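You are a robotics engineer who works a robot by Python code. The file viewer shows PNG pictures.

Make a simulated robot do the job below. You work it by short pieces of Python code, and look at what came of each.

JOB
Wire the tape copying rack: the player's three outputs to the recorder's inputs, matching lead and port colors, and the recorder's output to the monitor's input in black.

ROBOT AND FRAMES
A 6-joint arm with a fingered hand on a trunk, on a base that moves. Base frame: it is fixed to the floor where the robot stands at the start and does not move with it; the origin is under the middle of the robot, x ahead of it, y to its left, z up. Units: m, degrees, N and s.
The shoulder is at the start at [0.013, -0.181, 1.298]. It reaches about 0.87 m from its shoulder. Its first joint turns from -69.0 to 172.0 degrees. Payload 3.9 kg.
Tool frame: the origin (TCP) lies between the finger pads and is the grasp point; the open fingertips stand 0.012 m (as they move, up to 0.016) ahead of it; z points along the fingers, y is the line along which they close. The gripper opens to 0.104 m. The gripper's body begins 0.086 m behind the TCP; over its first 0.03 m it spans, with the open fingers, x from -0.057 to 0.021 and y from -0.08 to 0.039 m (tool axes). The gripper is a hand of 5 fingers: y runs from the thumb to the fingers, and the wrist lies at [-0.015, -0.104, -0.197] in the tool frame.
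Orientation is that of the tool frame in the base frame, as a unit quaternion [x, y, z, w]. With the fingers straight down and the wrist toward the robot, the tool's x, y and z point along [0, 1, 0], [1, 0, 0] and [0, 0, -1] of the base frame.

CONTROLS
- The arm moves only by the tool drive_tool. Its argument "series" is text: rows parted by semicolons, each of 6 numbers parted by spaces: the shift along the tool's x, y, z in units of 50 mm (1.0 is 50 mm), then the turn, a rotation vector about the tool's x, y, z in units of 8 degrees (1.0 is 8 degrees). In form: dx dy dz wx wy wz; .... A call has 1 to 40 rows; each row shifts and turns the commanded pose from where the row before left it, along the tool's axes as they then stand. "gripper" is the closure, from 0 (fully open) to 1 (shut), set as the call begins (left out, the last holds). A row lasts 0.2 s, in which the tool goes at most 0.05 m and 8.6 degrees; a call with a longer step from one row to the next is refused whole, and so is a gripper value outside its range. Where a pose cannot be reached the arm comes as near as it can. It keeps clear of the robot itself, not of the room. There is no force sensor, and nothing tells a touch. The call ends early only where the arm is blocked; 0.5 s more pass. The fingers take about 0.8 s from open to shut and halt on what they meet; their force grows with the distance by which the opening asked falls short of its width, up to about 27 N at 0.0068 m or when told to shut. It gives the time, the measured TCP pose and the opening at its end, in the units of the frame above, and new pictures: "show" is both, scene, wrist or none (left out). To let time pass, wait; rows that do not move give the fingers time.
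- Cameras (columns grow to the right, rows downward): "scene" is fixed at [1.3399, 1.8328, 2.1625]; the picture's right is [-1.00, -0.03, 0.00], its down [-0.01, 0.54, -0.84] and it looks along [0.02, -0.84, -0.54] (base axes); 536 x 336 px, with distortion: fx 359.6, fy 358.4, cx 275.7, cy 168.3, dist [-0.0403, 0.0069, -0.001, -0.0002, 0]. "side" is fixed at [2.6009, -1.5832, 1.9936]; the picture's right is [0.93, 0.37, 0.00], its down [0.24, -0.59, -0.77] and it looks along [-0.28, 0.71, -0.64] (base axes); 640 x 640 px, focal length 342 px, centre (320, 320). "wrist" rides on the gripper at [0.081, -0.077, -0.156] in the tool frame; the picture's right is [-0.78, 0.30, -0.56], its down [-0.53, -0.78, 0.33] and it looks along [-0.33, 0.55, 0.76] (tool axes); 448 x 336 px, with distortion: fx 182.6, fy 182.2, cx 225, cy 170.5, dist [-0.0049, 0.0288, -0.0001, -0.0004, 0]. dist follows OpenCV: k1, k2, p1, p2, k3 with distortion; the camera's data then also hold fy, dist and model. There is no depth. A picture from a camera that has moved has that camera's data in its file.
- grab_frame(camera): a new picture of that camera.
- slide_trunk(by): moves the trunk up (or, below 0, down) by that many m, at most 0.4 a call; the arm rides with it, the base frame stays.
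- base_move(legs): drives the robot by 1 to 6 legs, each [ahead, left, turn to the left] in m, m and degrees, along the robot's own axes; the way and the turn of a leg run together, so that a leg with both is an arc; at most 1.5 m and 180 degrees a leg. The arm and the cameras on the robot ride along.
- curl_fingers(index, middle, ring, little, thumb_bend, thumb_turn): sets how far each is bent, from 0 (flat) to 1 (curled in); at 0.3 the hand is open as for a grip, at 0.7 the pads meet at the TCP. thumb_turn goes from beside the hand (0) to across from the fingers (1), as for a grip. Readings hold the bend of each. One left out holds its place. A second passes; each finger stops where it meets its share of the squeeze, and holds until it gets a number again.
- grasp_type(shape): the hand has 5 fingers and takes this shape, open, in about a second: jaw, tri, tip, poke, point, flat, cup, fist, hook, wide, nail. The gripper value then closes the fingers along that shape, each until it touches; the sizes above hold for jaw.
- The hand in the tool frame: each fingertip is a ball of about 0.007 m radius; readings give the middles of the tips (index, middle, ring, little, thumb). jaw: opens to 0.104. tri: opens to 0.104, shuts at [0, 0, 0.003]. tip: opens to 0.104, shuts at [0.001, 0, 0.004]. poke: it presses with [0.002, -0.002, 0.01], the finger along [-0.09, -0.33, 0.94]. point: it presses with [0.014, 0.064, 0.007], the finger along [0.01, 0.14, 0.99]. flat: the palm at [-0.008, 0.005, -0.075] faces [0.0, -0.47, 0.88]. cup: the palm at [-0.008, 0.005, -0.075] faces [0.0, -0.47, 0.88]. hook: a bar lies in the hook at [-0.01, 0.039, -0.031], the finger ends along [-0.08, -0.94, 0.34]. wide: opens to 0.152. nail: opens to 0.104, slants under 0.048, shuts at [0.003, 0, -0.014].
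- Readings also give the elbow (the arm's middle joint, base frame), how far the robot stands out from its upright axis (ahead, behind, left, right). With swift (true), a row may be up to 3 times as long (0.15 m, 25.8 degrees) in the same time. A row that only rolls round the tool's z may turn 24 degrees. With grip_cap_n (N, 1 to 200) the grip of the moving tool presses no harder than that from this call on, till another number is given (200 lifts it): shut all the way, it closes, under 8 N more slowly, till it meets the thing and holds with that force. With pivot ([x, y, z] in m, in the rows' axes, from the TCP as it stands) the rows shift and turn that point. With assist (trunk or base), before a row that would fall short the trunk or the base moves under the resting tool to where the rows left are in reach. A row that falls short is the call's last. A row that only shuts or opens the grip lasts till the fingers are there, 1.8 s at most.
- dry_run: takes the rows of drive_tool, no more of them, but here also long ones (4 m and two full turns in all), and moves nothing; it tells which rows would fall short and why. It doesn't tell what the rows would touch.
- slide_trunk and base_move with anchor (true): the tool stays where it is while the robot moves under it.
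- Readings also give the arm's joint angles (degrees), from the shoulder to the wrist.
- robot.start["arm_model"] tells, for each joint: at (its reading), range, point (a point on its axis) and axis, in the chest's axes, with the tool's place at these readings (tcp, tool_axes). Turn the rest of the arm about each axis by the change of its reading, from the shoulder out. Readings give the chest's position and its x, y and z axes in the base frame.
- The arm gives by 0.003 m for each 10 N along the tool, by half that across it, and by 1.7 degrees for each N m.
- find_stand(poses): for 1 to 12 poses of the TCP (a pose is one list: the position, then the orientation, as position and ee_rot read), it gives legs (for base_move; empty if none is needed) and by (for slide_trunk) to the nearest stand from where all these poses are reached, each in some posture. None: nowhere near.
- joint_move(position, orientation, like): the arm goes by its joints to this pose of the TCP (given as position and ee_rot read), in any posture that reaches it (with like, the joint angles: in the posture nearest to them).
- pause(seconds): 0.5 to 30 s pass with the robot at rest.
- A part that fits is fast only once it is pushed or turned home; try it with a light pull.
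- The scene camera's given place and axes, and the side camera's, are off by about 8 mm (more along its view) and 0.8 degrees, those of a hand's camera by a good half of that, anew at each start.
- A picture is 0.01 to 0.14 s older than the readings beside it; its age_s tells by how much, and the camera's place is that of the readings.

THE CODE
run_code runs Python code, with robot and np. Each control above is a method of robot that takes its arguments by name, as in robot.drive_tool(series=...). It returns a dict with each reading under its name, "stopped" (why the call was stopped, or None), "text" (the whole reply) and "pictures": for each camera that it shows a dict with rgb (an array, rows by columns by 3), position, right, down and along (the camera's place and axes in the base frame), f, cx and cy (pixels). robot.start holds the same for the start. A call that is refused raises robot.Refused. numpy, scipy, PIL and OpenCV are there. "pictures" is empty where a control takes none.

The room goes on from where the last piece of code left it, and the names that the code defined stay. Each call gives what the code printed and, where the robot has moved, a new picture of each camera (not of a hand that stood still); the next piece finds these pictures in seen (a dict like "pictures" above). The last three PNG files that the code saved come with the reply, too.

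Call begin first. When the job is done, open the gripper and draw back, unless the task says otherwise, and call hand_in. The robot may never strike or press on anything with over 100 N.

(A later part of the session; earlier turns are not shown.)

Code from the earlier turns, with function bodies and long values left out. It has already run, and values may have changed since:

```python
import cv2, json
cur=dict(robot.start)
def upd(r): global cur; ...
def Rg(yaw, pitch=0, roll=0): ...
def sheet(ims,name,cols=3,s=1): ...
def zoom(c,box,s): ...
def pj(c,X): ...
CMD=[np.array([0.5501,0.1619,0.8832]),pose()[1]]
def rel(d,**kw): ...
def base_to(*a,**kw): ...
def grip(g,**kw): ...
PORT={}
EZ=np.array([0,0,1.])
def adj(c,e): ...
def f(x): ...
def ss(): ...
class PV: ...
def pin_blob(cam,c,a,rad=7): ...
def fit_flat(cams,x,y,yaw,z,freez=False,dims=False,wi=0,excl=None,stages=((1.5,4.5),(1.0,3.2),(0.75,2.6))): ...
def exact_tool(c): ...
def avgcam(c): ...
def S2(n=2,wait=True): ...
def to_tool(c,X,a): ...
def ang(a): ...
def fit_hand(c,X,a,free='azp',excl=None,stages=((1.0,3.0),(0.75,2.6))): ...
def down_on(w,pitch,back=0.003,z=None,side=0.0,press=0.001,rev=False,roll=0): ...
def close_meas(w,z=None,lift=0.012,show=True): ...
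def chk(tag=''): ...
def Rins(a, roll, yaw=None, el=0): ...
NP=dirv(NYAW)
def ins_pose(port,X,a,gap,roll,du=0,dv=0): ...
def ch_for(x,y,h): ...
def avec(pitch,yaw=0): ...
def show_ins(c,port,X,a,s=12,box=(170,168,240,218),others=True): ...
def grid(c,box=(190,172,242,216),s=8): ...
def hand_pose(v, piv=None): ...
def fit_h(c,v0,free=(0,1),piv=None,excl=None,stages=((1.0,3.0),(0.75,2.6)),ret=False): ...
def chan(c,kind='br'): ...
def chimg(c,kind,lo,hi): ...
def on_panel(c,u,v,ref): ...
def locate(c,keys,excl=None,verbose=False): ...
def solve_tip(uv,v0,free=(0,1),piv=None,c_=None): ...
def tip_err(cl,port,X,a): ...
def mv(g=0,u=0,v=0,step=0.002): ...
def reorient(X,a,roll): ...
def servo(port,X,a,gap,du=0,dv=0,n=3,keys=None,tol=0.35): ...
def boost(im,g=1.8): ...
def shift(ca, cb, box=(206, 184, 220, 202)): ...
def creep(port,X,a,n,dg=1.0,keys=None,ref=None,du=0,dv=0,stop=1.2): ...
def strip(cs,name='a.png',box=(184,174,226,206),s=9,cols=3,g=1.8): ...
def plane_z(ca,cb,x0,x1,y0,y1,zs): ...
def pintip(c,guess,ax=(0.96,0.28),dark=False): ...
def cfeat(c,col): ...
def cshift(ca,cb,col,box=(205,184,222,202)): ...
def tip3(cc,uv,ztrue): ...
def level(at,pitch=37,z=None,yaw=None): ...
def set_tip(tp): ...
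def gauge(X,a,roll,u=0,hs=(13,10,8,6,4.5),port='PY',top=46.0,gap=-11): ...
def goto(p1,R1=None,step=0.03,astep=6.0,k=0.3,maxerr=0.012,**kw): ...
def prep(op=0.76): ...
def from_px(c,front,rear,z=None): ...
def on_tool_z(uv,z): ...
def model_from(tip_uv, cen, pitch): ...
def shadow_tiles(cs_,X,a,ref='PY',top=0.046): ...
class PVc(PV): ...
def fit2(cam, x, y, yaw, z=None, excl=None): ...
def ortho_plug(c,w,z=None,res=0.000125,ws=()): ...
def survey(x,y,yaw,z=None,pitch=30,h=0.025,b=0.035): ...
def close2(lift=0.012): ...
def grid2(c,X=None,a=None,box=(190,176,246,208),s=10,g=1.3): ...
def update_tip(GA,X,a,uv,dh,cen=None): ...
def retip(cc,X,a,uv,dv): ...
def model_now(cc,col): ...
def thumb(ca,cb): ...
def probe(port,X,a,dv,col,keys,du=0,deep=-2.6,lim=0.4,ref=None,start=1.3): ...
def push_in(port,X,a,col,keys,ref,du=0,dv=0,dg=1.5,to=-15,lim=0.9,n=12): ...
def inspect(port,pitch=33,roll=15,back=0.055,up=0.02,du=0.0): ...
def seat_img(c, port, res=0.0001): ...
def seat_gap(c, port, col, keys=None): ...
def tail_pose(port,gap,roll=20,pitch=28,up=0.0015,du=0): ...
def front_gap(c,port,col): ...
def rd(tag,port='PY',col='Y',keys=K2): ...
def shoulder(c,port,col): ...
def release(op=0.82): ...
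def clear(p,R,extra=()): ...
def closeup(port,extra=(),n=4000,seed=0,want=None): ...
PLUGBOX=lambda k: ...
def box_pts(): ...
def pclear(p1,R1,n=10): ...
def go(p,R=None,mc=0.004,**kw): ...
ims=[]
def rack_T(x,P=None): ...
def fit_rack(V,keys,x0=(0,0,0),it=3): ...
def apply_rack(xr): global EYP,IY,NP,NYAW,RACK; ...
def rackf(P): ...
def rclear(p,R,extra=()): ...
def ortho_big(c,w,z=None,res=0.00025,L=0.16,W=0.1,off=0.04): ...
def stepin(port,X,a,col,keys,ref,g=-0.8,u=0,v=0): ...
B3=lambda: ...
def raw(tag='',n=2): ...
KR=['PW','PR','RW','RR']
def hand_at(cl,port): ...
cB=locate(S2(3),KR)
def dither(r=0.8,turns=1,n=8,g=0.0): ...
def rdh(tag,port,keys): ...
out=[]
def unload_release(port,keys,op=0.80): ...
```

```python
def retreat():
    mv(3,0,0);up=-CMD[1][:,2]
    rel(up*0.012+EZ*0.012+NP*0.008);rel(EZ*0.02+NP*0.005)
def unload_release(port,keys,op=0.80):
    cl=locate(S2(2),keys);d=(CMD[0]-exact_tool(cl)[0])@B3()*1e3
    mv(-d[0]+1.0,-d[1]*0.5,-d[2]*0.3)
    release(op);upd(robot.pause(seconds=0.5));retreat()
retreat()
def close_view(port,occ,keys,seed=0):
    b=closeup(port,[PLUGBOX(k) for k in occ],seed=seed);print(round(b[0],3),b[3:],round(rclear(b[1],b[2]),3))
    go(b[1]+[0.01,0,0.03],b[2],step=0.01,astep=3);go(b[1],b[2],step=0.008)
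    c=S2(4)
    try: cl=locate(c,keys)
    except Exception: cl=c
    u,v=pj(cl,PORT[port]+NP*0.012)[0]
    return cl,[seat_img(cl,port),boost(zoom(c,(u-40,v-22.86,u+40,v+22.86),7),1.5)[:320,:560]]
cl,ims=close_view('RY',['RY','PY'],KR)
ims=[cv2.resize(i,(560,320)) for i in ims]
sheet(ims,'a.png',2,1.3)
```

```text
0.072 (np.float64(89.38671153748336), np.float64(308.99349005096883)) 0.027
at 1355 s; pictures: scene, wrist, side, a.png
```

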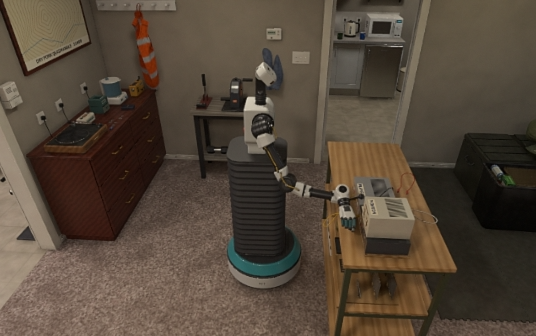

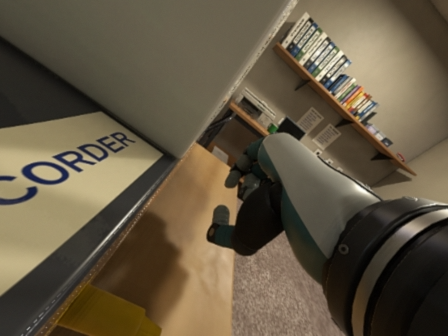

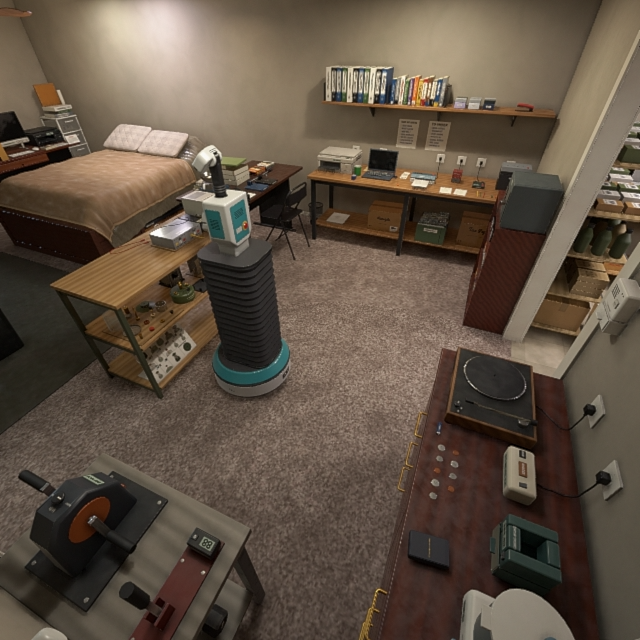

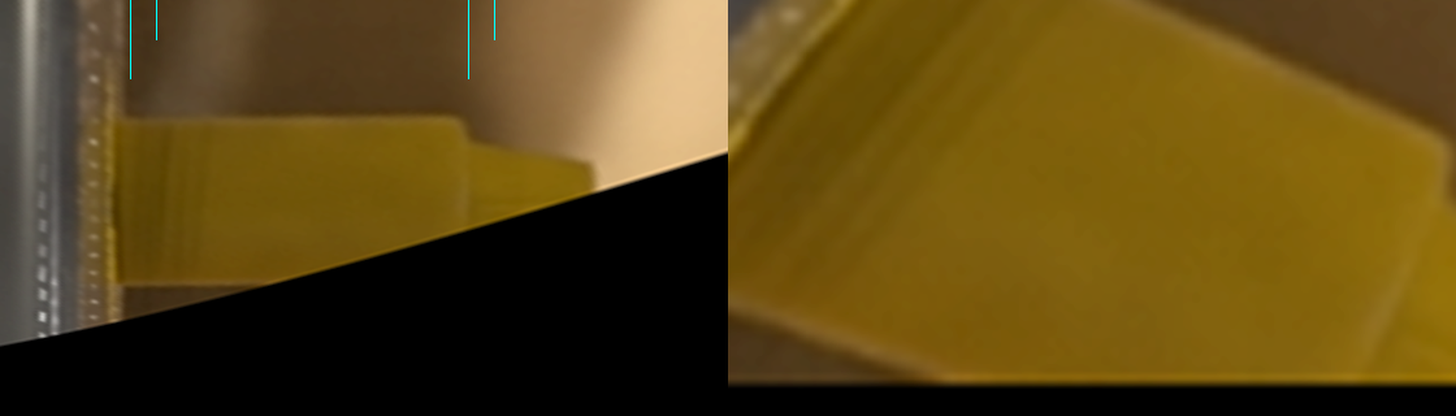

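```python
def tail_grab(port,gap,keys,roll=20,pitch=28):
    global cB
    prep(0.80)
    p,R=tail_pose(port,gap,roll=roll,pitch=pitch);print('clear',round(rclear(p,R),3))
    go(p+[0.01,0,0.05],R,step=0.01,astep=3);go(p-R[:,2]*0.02,R,step=0.008);go(p,R,step=0.004)
    tgt=(p+R@np.array([0.0033,-0.0018,-0.0142])-PORT[port])@B3()*1e3
    for i in range(3):
        cl=locate(S2(2),keys,verbose=(i==0));h=hand_at(cl,port);print(h.round(2),tgt.round(2))
        if np.abs(h-tgt).max()<0.6 or i==2: break
        mv(*((tgt-h)*0.8))
    grip(1.0,grip_cap_n=5);upd(robot.pause(seconds=0.7))
    cB=locate(S2(3),keys);print(hand_at(cB,port).round(2),cur['gripper_width'],cur['fingertips'][0],cur['fingertips'][4])
    return cl,cB
def seat(port,keys,n=14,lim=4.6,goal=29.9,r=1.0):
    out=[]
    if cur['gripper_width']>0.006: raise Exception('not on the boot')
    grip(1.0,grip_cap_n=14);upd(robot.pause(seconds=0.5))
    for i in range(n):
        dither(r,2,8,-1.0 if i<4 else -0.8);out.append(rdh('push%d'%i,port,keys))
        d=((CMD[0]-exact_tool(out[-1])[0])@NP)*1e3
        if d<-lim or (hand_at(out[-1],port)[0]<goal and d<-3.3): break
    return out
go(CMD[0]+[0.02,0,0.05],step=0.01)
go(np.array([1.0,0.33,0.97]),Rg(180,30,10),step=0.01,astep=3)
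base_to(1.475,-0.28,180)
K2=['IW','IR','PW','PR','RW']
cs=tail_grab('PY',0.0352,K2)
strip(cs,box=(170,168,250,218),s=9,g=1.6,cols=2)
```

```text
base [1.4738, -0.2796, -179.4] tcp [0.9898, 0.1782, 0.9704]
clear 0.023
corr [ 0.57 -0.82  0.39  2.27 -0.51 -0.11] {'IW': [0.03, -0.11], 'IR': [-0.03, 0.2], 'PW': [-0.07, -0.01], 'PR': [0.03, 0.26], 'RW': [0.04, -0.25]}
[35.59  0.87  1.16] [35.2   0.51  1.41]
[36.85  1.32  1.51] 0.0021 [0.0033, 0.0049, -0.013] [0.0027, -0.0124, -0.0153]
at 1373 s; pictures: scene, wrist, side, a.png
```

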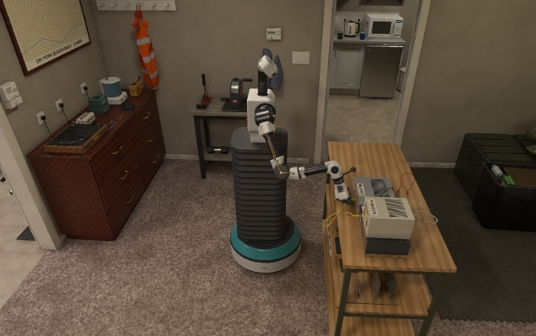

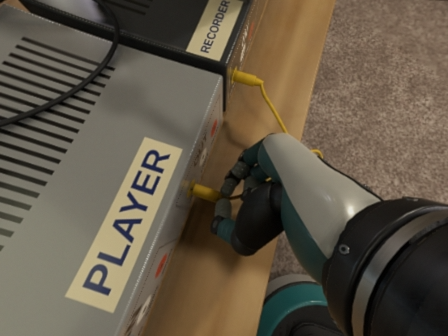

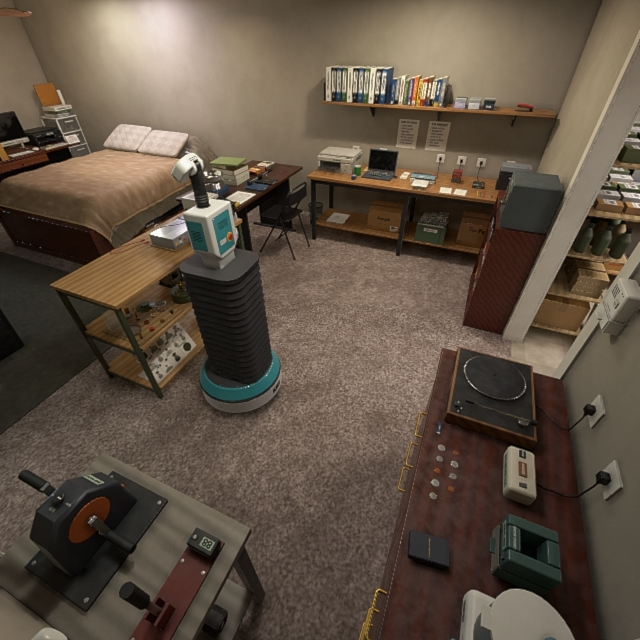

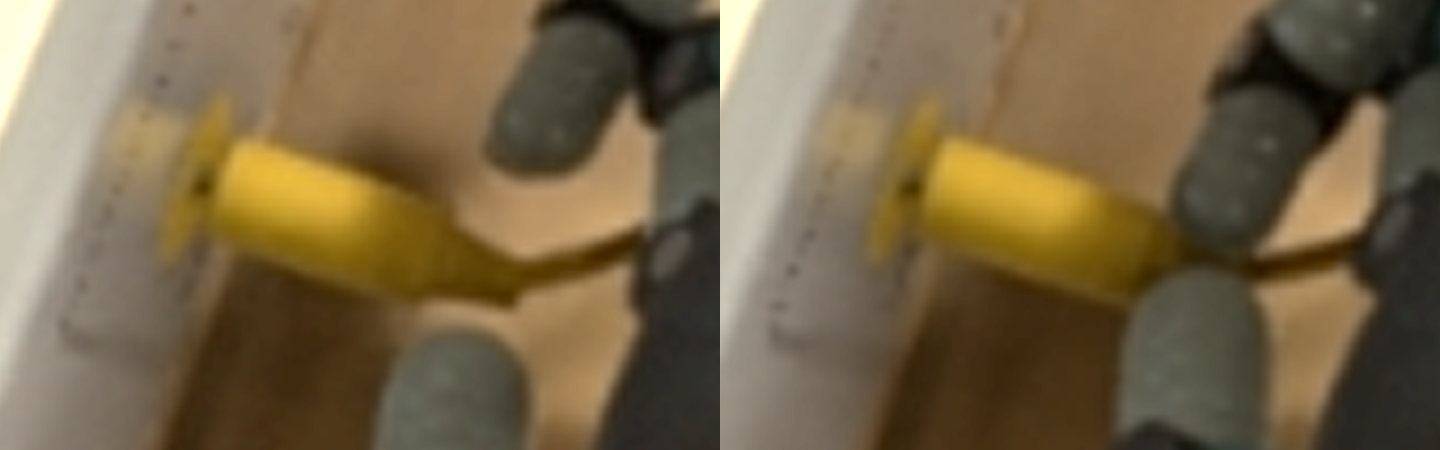

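```python
out=seat('PY',K2)
strip([out[0],out[len(out)//2],out[-1]],box=(178,172,238,212),s=8,g=1.6,cols=3)
```

```text
push0 hand [36.42  1.31  0.71] cmd-hand [-2.7 -0.4  0.6] 0.0 thumb [0.85 0.2 ]
push1 hand [36.33  1.48  0.9 ] cmd-hand [-3.6 -0.6  0.4] 0.0 thumb [0.85 0.25]
push2 hand [36.09  1.31  0.44] cmd-hand [-4.4 -0.4  0.9] 0.0003 thumb [0.85 0.2 ]
push3 hand [35.92  1.66  0.13] cmd-hand [-5.1 -0.8  1.2] 0.0003 thumb [0.85 0.25]
at 1391 s; pictures: scene, wrist, side, a.png
```

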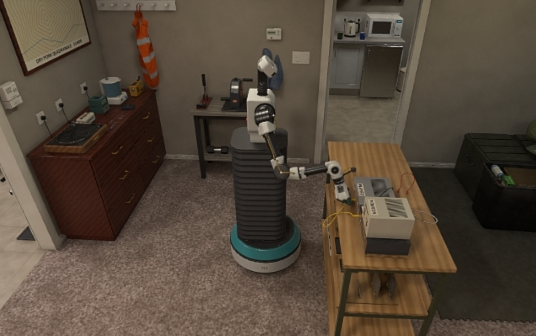

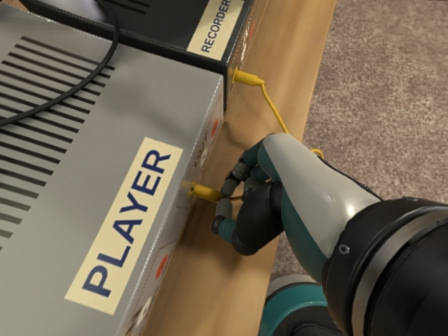

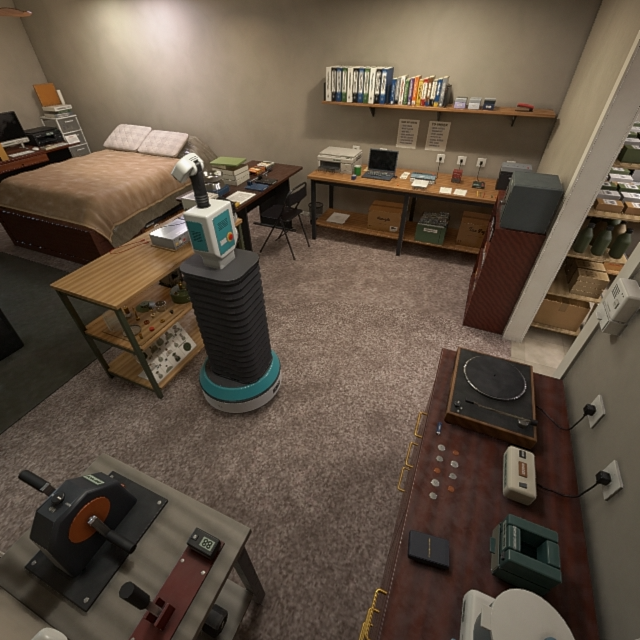

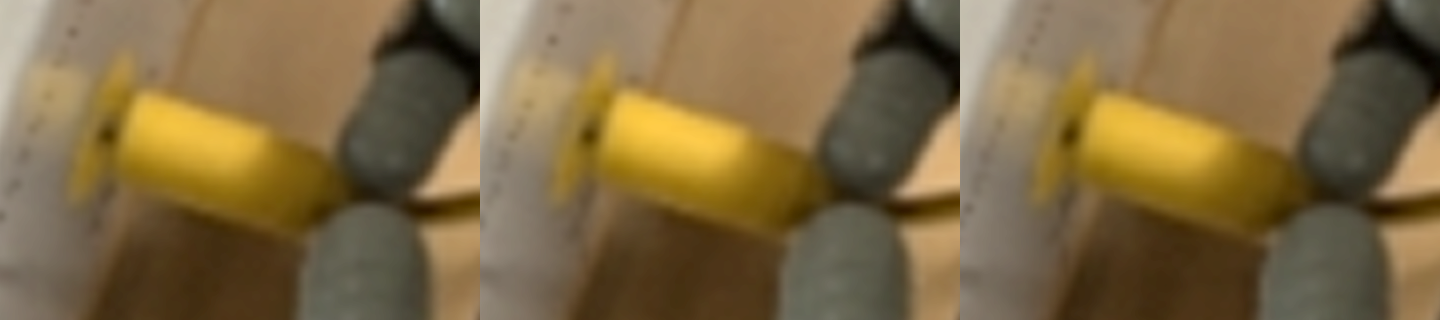

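```python
mv(5.0,0,0)
release(0.80);upd(robot.pause(seconds=0.5));prep(0.80)
def tail_regrab(port,gap,keys,up=-0.0003,du=0.0,roll=20,pitch=28):
    global cB
    p,R=tail_pose(port,gap,up=up,du=du,roll=roll,pitch=pitch)
    go(p,R,step=0.004)
    tgt=(p+R@np.array([0.0033,-0.0018,-0.0142])-PORT[port])@B3()*1e3
    for i in range(3):
        cl=locate(S2(2),keys);h=hand_at(cl,port);print(h.round(2),tgt.round(2))
        if np.abs(h-tgt).max()<0.5 or i==2: break
        mv(*((tgt-h)*0.8))
    grip(1.0,grip_cap_n=5);upd(robot.pause(seconds=0.7))
    cB=locate(S2(3),keys);print(hand_at(cB,port).round(2),((CMD[0]-exact_tool(cB)[0])@B3()*1e3).round(1),cur['gripper_width'],cur['fingertips'][0],cur['fingertips'][4])
    return cl,cB
cs=tail_regrab('PY',0.0345,K2,up=-0.0005,du=0.0005)
strip(cs,box=(170,168,250,218),s=9,g=1.6,cols=2)
```

```text
[36.01  0.76 -2.52] [34.5   0.33 -0.47]
[34.62 -0.26 -0.99] [34.5   0.33 -0.47]
[34.25  0.77  0.29] [34.5   0.33 -0.47]
[34.51  0.56 -0.19] [-1.2 -0.1  1.5] 0.0032 [0.0034, 0.007, -0.0133] [0.0025, -0.0137, -0.0151]
at 1402 s; pictures: scene, wrist, side, a.png
```

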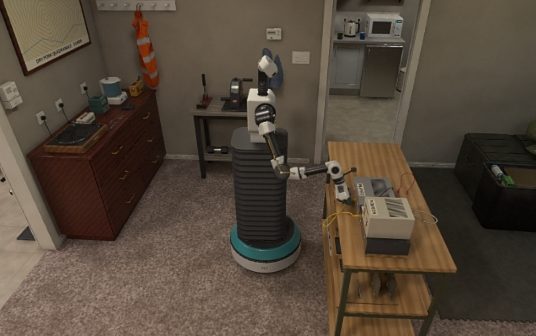

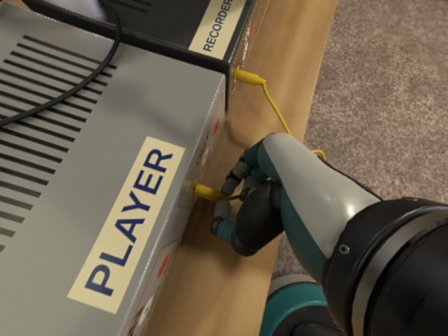

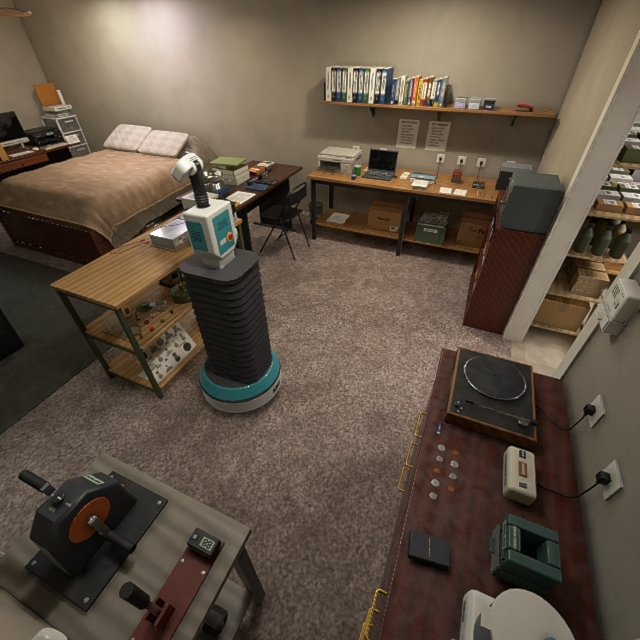

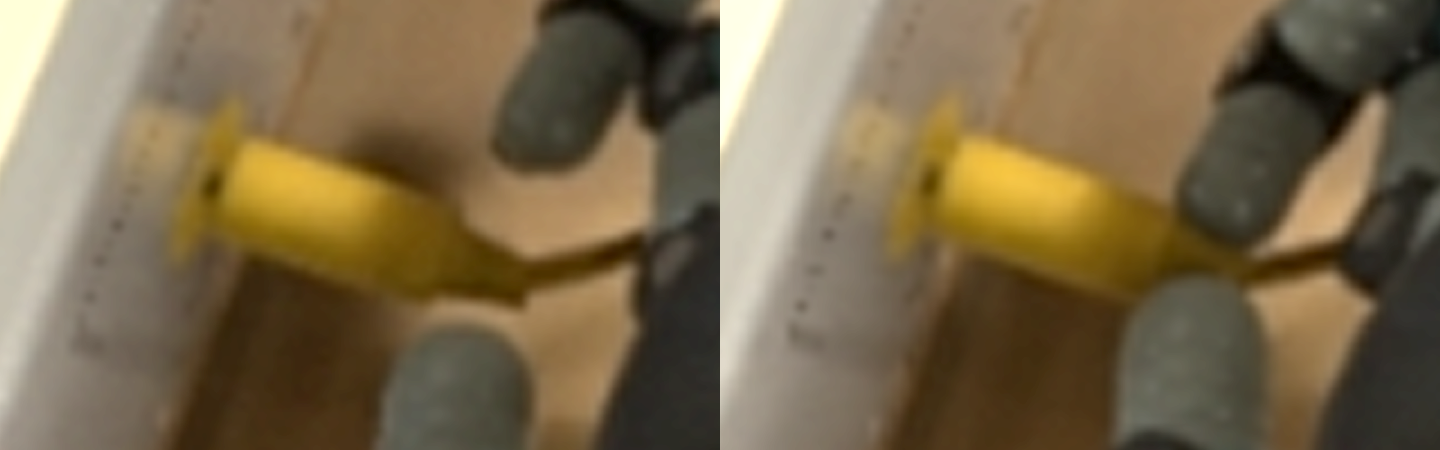

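```python
print(cur['bend'])
mv(0,0,-0.7)
out=seat('PY',K2)
strip([out[0],out[len(out)//2],out[-1]],box=(178,172,238,212),s=8,g=1.6,cols=3)
```

```text
[0.75, 0.97, 0.99, 1.0, 0.5, 1.0]
push0 hand [34.37  0.46 -0.69] cmd-hand [-2.1 -0.   1.3] 0.0007 thumb [ 1.  -1.3]
push1 hand [33.96  0.87 -1.6 ] cmd-hand [-2.6 -0.4  2.2] 0.0008 thumb [ 1.25 -1.15]
push2 hand [33.79  0.77 -1.44] cmd-hand [-3.5 -0.3  2. ] 0.0008 thumb [ 1.35 -1.25]
push3 hand [33.35  0.79 -1.82] cmd-hand [-4.  -0.4  2.4] 0.0009 thumb [ 1.65 -1.15]
push4 hand [32.99  0.82 -2.03] cmd-hand [-4.5 -0.4  2.6] 0.001 thumb [ 1.75 -1.1 ]
push5 hand [32.43  1.13 -2.09] cmd-hand [-4.7 -0.7  2.6] 0.0012 thumb [ 2.05 -1.  ]
at 1429 s; pictures: scene, wrist, side, a.png
```

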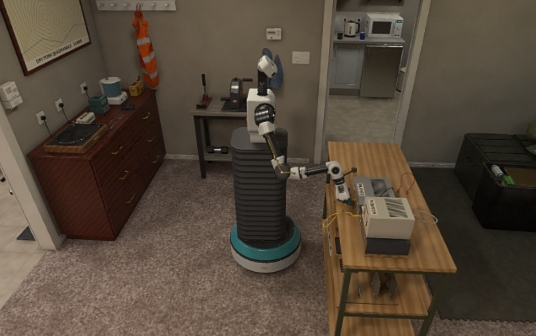

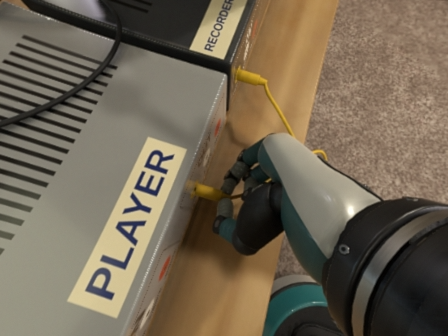

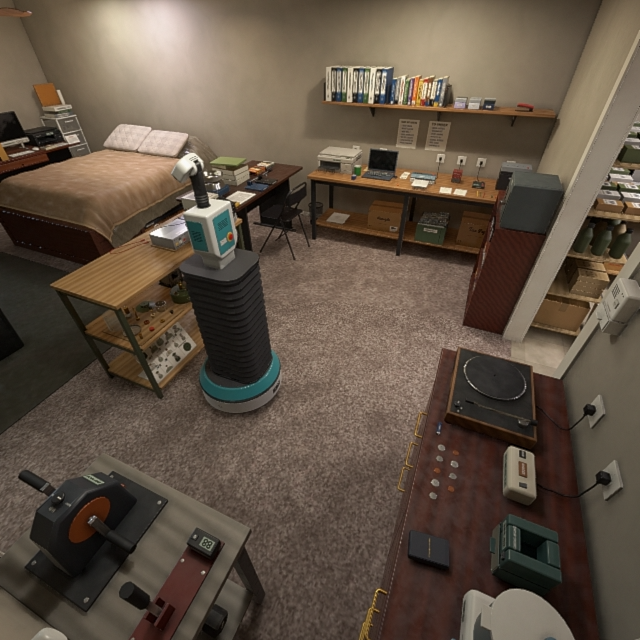

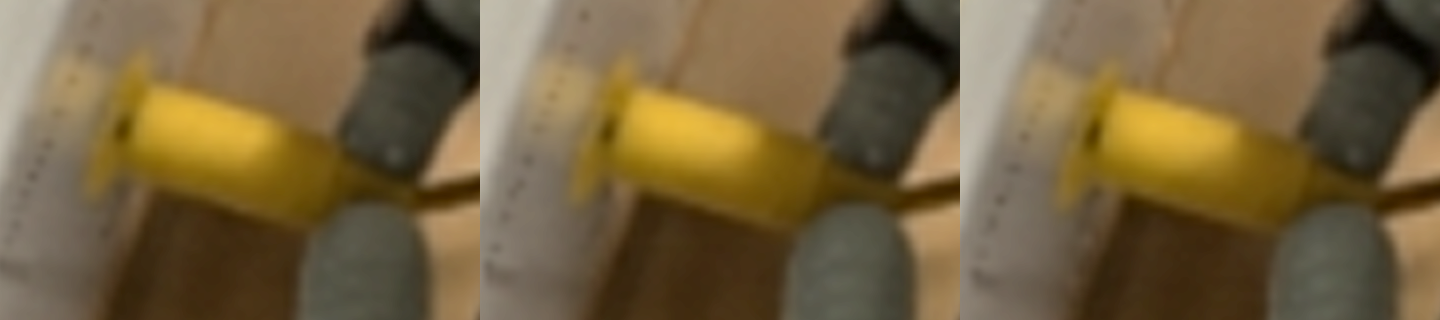

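```python
out=[]
for i in range(3):
    mv(0,0.15,-0.8);dither(0.8,2,8,0);out.append(rdh('low%d'%i,'PY',K2))
    if hand_at(out[-1],'PY')[0]<31.0: break
strip(out,box=(178,172,238,212),s=8,g=1.6,cols=3)
```

```text
low0 hand [32.35  1.05 -2.25] cmd-hand [-4.6 -0.5  2. ] 0.0014 thumb [ 2.   -1.05]
low1 hand [32.21  1.06 -2.56] cmd-hand [-4.4 -0.4  1.5] 0.0015 thumb [ 2. -1.]
low2 hand [32.06  1.11 -2.74] cmd-hand [-4.3 -0.3  0.9] 0.002 thumb [ 2.   -0.95]
at 1442 s; pictures: scene, wrist, side, a.png
```

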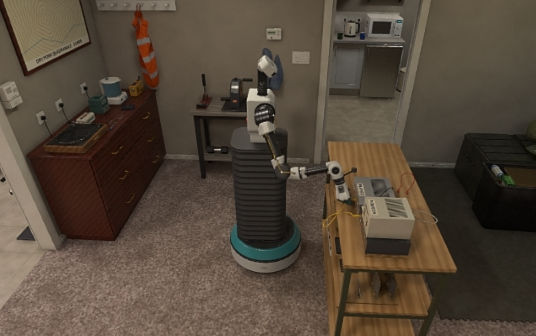

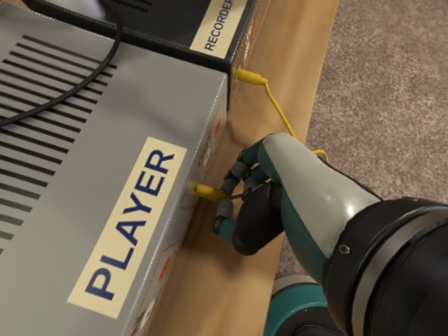

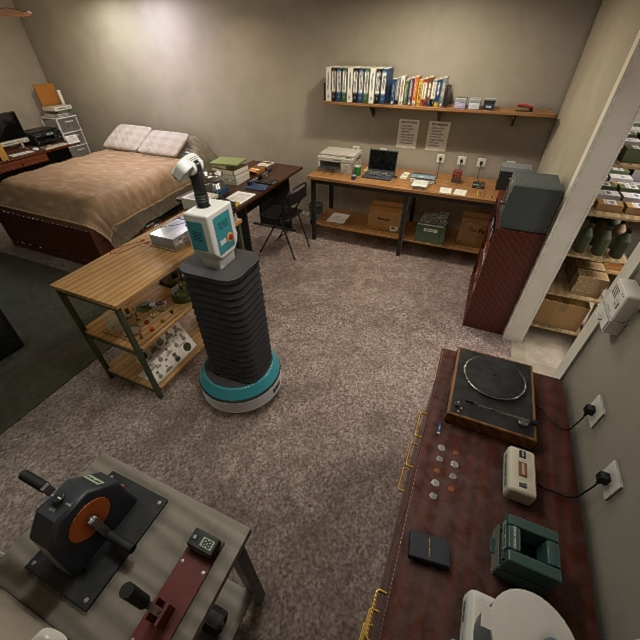

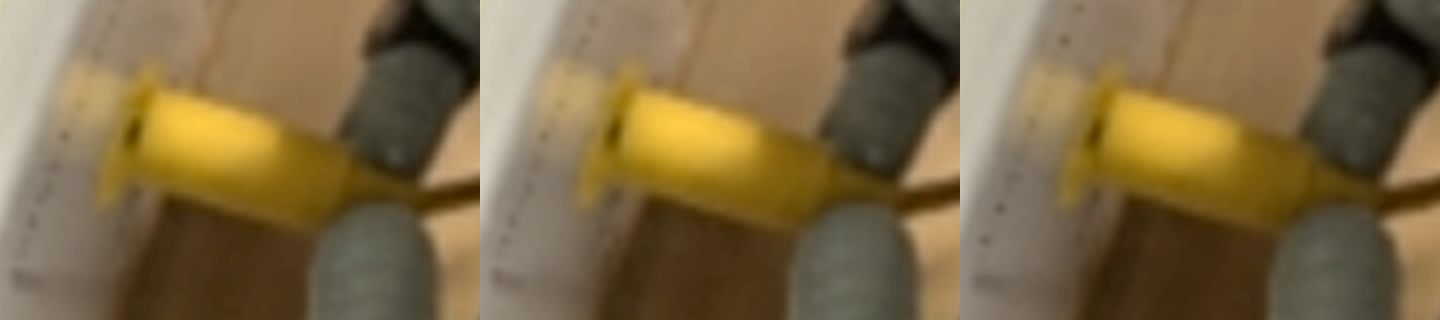

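```python
out=[]
for i in range(4):
    mv(0,0,-0.8);dither(0.6,1,8,0);out.append(rdh('low%d'%i,'PY',K2))
    d=(CMD[0]-exact_tool(out[-1])[0])@B3()*1e3
    if hand_at(out[-1],'PY')[0]<31.0 or d[2]<0.32*d[0]: break
strip(out,box=(178,172,238,212),s=8,g=1.6,cols=3)
```

```text
low0 hand [31.99  0.94 -3.39] cmd-hand [-4.2 -0.1  0.7] 0.0023 thumb [ 1.95 -1.05]
low1 hand [31.88  0.92 -3.82] cmd-hand [-4.1 -0.1  0.4] 0.0023 thumb [ 1.95 -1.  ]
low2 hand [31.83  1.32 -4.84] cmd-hand [-4.1 -0.5  0.6] 0.0019 thumb [ 1.95 -0.75]
low3 hand [31.76  1.25 -5.23] cmd-hand [-4.  -0.4  0.2] 0.002 thumb [ 1.9  -0.75]
at 1453 s; pictures: scene, wrist, side, a.png
```

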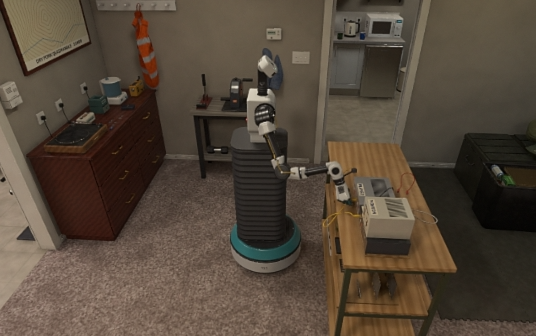

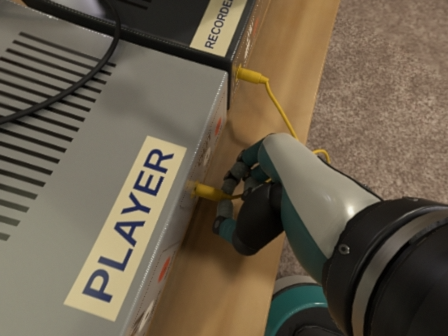

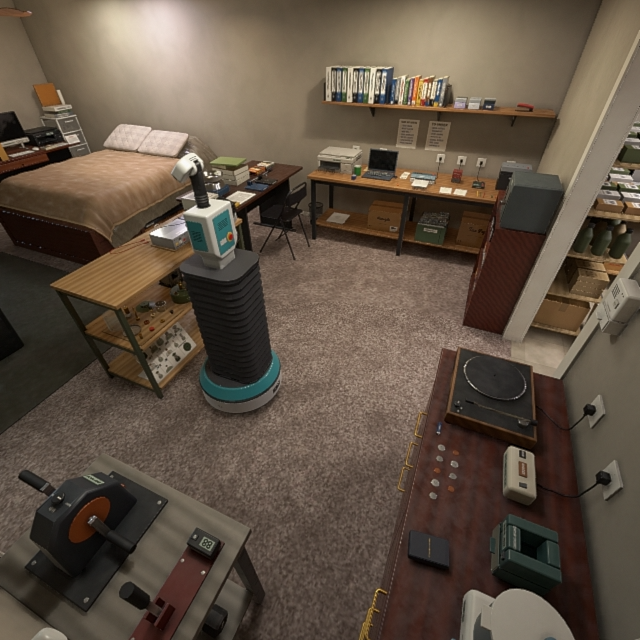

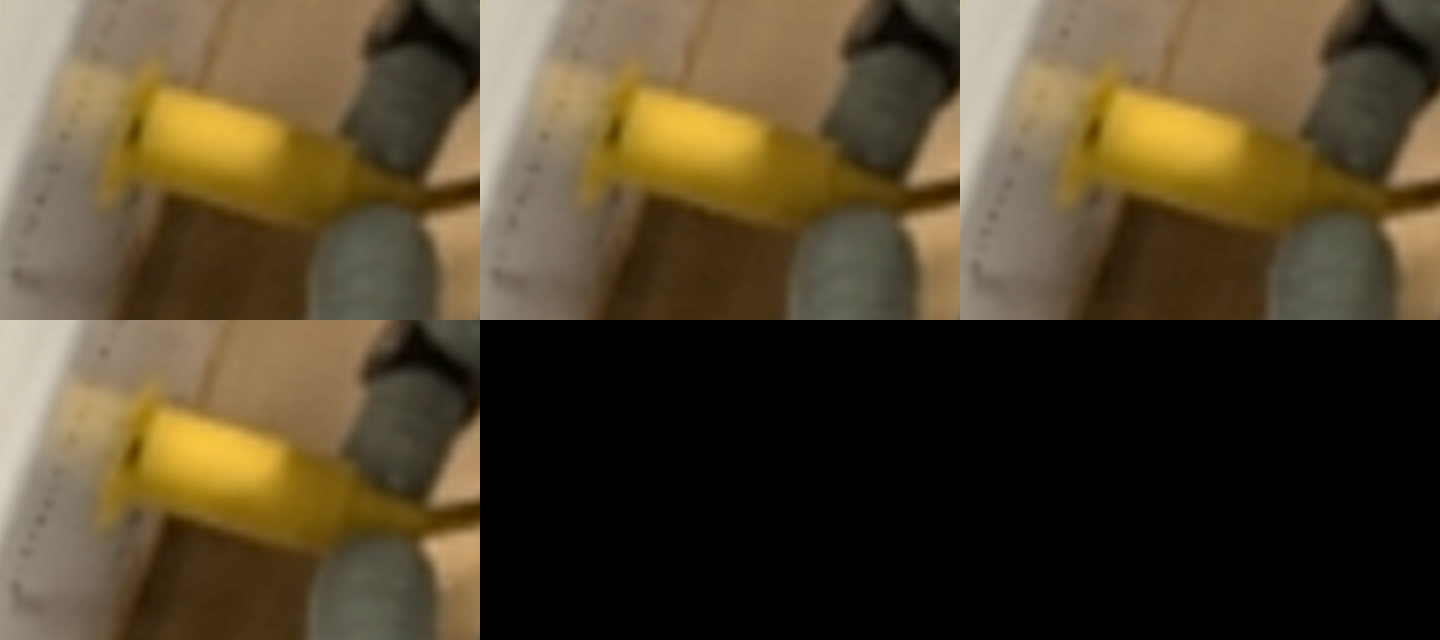

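```python
mv(4.5,0.2,0)
release(0.80);upd(robot.pause(seconds=0.5));prep(0.80)
mv(2,0,3)
cs=tail_regrab('PY',0.0340,K2,up=0.0003,du=0.0005)
grip(1.0,grip_cap_n=10);upd(robot.pause(seconds=0.5))
out=[rdh('grip','PY',K2)]
for i in range(5):
    d=(CMD[0]-exact_tool(out[-1])[0])@B3()*1e3
    if d[0]<-4.5 or hand_at(out[-1],'PY')[0]<29.9: break
    mv(-0.9,np.clip(0.5*(0.15*d[0]-d[1]),-0.3,0.3),np.clip(-0.85*(d[0]-0.6)-d[2],-0.3,1.0));dither(0.7,1,8,0);out.append(rdh('push%d'%i,'PY',K2))
strip([cs[0]]+out[:1]+out[2:],box=(178,172,238,212),s=8,g=1.6,cols=3)
```

```text
[35.27  1.15 -1.15] [34.    0.6   0.28]
[33.99  1.29  0.05] [34.    0.6   0.28]
[33.29  0.28  0.19] [34.    0.6   0.28]
[33.55  0.16 -0.2 ] [-0.4 -0.   1.2] 0.0023 [0.0036, 0.0058, -0.0126] [0.0024, -0.0134, -0.015]
grip hand [36.48  1.45 -2.66] cmd-hand [-3.4 -1.3  3.7] 0.0011 thumb [-0.2  -1.15]
!! pose error [ 0.0035  0.0011 -0.0038]
push0 hand [36.13  1.39 -3.2 ] cmd-hand [-3.9 -1.   4. ] 0.0011 thumb [ 0.1 -1.1]
!! pose error [ 0.0049  0.0002 -0.0044]
push1 hand [35.96  1.52 -3.27] cmd-hand [-4.7 -0.9  3.9] 0.0014 thumb [ 0.1  -0.95]
at 1472 s; pictures: scene, wrist, side, a.png
```

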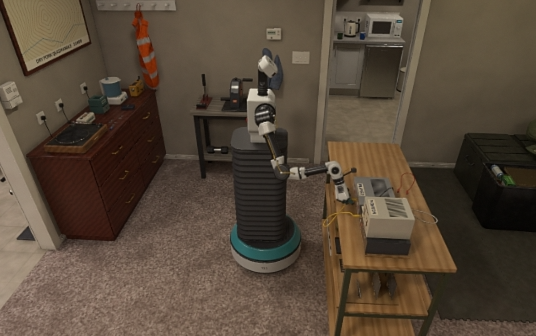

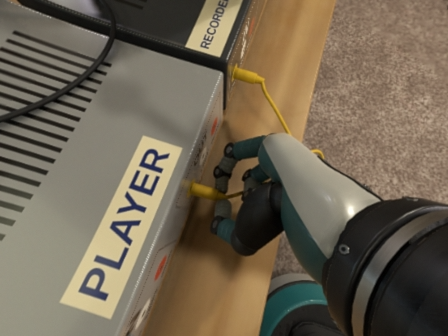

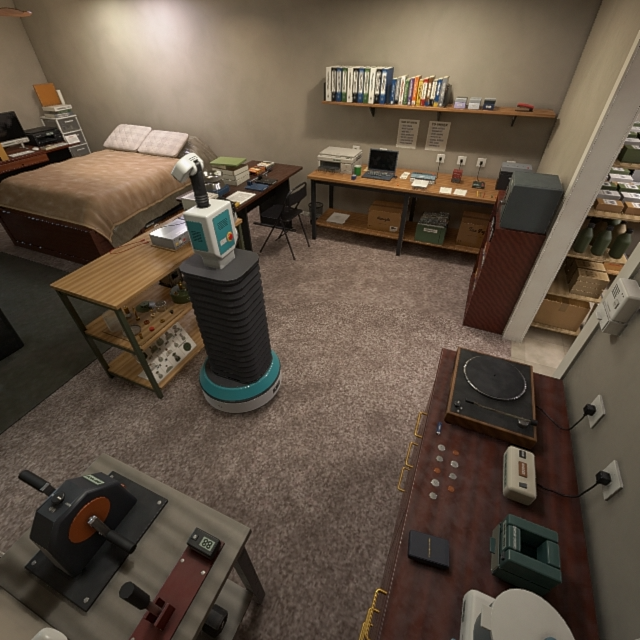

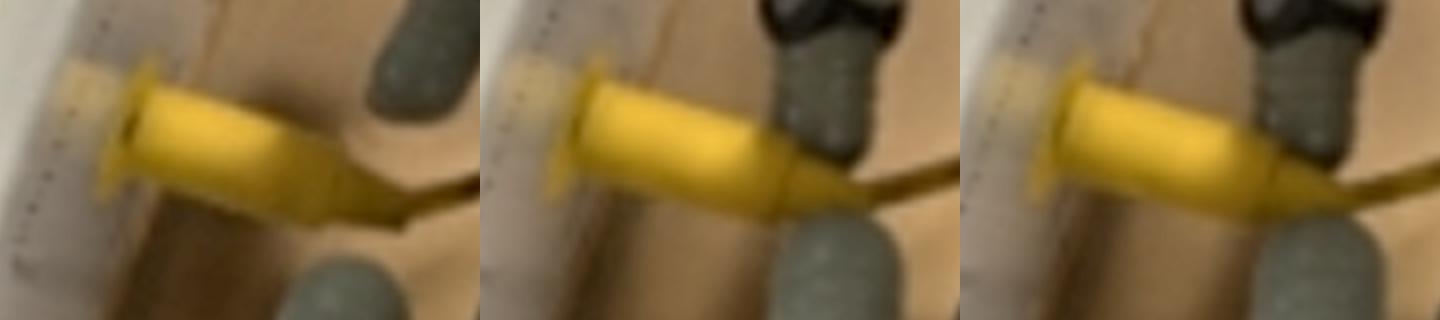

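```python
print(cur['fingertips'],cur['bend'])
mv(4.5,0.8,-3.5)
release(0.80);upd(robot.pause(seconds=0.5));retreat();prep(0.8)
cl,ims=close_view('PY',['RY','PY'],K2)
ims=[cv2.resize(i,(560,320)) for i in ims]
sheet(ims,'a.png',2,1.3)
```

```text
[[0.0104, 0.0042, -0.0121], [-0.0086, -0.0023, -0.0577], [-0.0249, -0.0037, -0.0644], [-0.0369, -0.0049, -0.0694], [0.0024, -0.0119, -0.0148]] [0.75, 1.0, 1.0, 1.0, 0.5, 1.0]
0.082 (np.float64(49.99417185585821), np.float64(214.11867216155179)) 0.021
at 1486 s; pictures: scene, wrist, side, a.png
```

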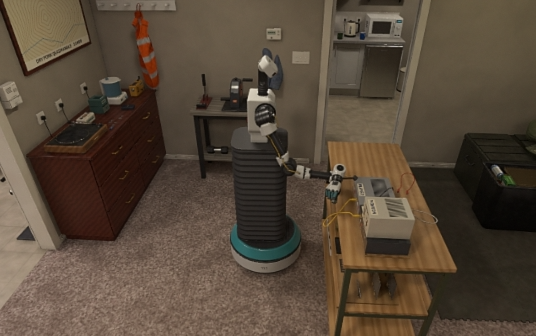

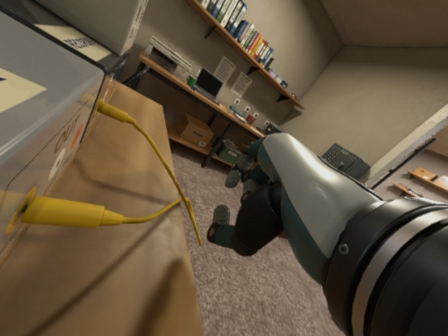

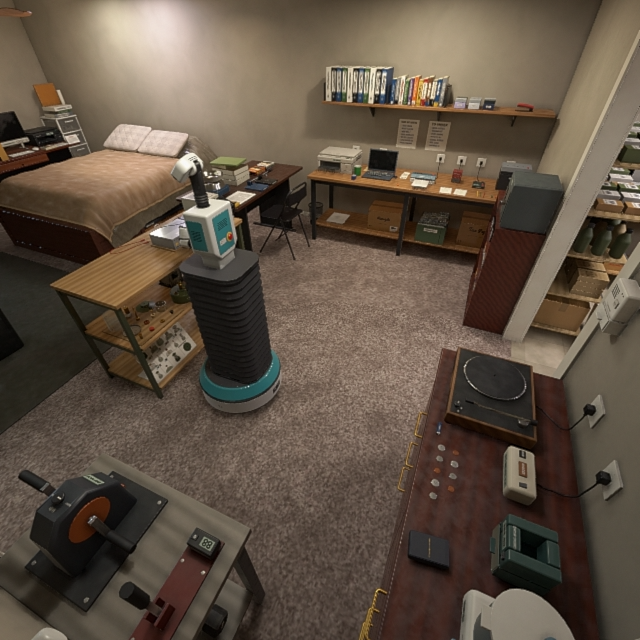

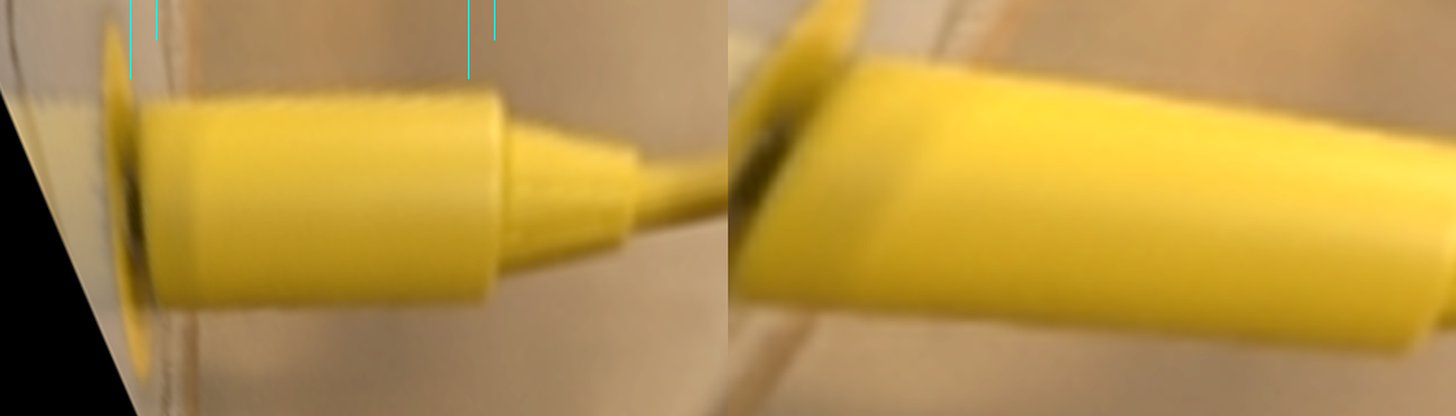

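```python
BP=np.array([0.0035,-0.0012,-0.0127])
def body_at(cl,port):
    pp,RR=exact_tool(cl);return (pp+RR@BP-PORT[port])@B3()*1e3
def body_grab(port,gap,keys,roll=20,pitch=28,approach=True,op=0.78):
    global cB
    prep(op)
    R=tail_pose(port,gap,roll=roll,pitch=pitch)[1];p=PORT[port]+NP*gap-R@BP;print('clear',round(rclear(p,R),3))
    if approach: go(p+[0.01,0,0.05],R,step=0.01,astep=3);go(p-R[:,2]*0.02+NP*0.004,R,step=0.008)
    go(p,R,step=0.004)
    tgt=np.array([gap*1e3,0,0])
    for i in range(3):
        cl=locate(S2(2),keys);h=body_at(cl,port);print(h.round(2),((CMD[0]-exact_tool(cl)[0])@B3()*1e3).round(1))
        if np.abs(h-tgt).max()<0.6 or i==2: break
        mv(*((tgt-h)*0.7))
    grip(1.0,grip_cap_n=5);upd(robot.pause(seconds=0.7))
    cB=locate(S2(3),keys);print(body_at(cB,port).round(2),((CMD[0]-exact_tool(cB)[0])@B3()*1e3).round(1),cur['gripper_width'],cur['fingertips'][0],cur['fingertips'][4])
    return cl,cB
go(CMD[0]+[0.01,0,0.06],step=0.01)
cs=body_grab('PY',0.022,K2)
grip(1.0,grip_cap_n=16);upd(robot.pause(seconds=0.5))
c3=rdh('grip','PY',K2);print(cur['fingertips'][0],cur['fingertips'][4])
strip(list(cs)+[c3],box=(184,172,244,212),s=8,g=1.6,cols=3)
```

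```text
clear 0.011
[22.84  0.44 -0.1 ] [-0.8  0.1  0.5]
[22.2  -0.43  0.54] [-0.7  0.6 -0.1]
[22.67 -0.43  0.19] [-1.3  0.7  0.2] 0.0065 [0.0041, 0.009, -0.0139] [0.0031, -0.0136, -0.0156]
grip hand [23.04 -0.56  1.32] cmd-hand [-0.8  0.7  0.5] 0.0051 thumb [ 0.4 -0.2]
[0.004, 0.0076, -0.0136] [0.0033, -0.0121, -0.0158]
at 1504 s; pictures: scene, wrist, side, a.png
```

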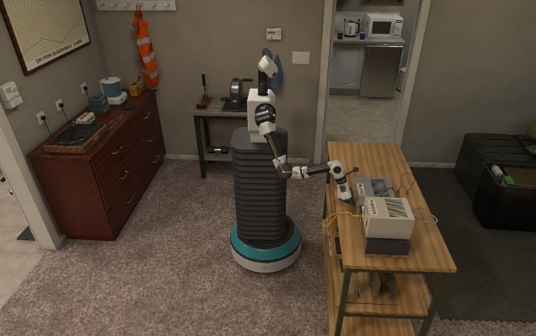

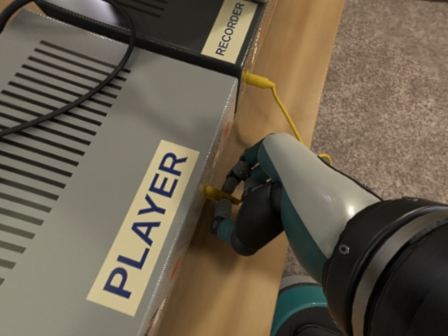

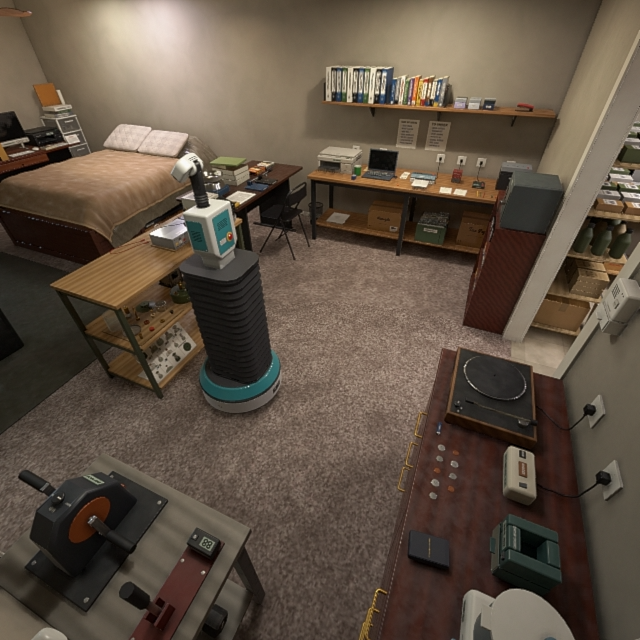

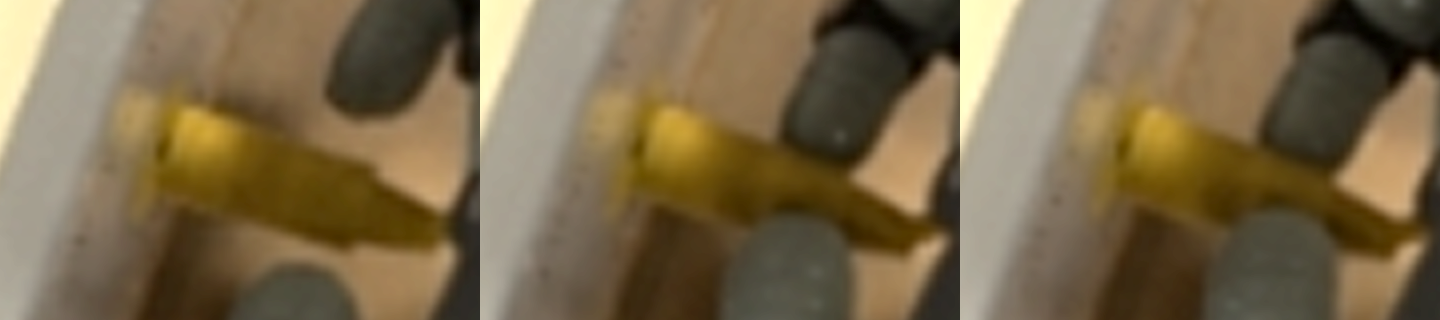

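```python
def rdb(tag,port,keys):
    cl=locate(S2(3),keys);h=body_at(cl,port);d=(CMD[0]-exact_tool(cl)[0])@B3()*1e3
    print(tag,'hand',h.round(2),'cmd-hand',d.round(1),cur['gripper_width'],'thumb',thumb(cB,cl).round(2),'tips',np.array(cur['fingertips'])[[0,4],0]*1e3);return cl,h,d
out=[]
cl,h,d=rdb('start','PY',K2);out.append(cl)
mv(-1.2,-0.5,0.8);dither(0.6,1,8);cl,h,d=rdb('a','PY',K2);out.append(cl)
mv(-1.0,-0.4,0.8);dither(0.6,1,8);cl,h,d=rdb('b','PY',K2);out.append(cl)
mv(-0.6,-0.2,0.8);dither(0.6,1,8);cl,h,d=rdb('c','PY',K2);out.append(cl)
mv(-0.3,0,0.8);dither(0.6,1,8);cl,h,d=rdb('d','PY',K2);out.append(cl)
strip(out,box=(184,172,244,212),s=8,g=1.8,cols=3)
```

```text
start hand [22.18 -0.38 -0.06] cmd-hand [-0.8  0.6  0.5] 0.0051 thumb [ 0.3  -0.25] tips [4.  3.3]
a hand [21.98 -1.25  1.05] cmd-hand [-1.8  1.   0.2] 0.0051 thumb [ 0.45 -0.2 ] tips [4.  2.7]
b hand [21.62 -1.33  0.72] cmd-hand [-2.4  0.7  1.3] 0.0051 thumb [ 0.35 -0.2 ] tips [4.  2.4]
c hand [21.67 -1.63  1.62] cmd-hand [-3.1  0.8  1.2] 0.005 thumb [ 0.55 -0.25] tips [4.6 1.7]
d hand [21.61 -1.65  1.96] cmd-hand [-3.3  0.8  1.7] 0.0048 thumb [ 0.6  -0.25] tips [3.2 1.7]
at 1517 s; pictures: scene, wrist, side, a.png
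```

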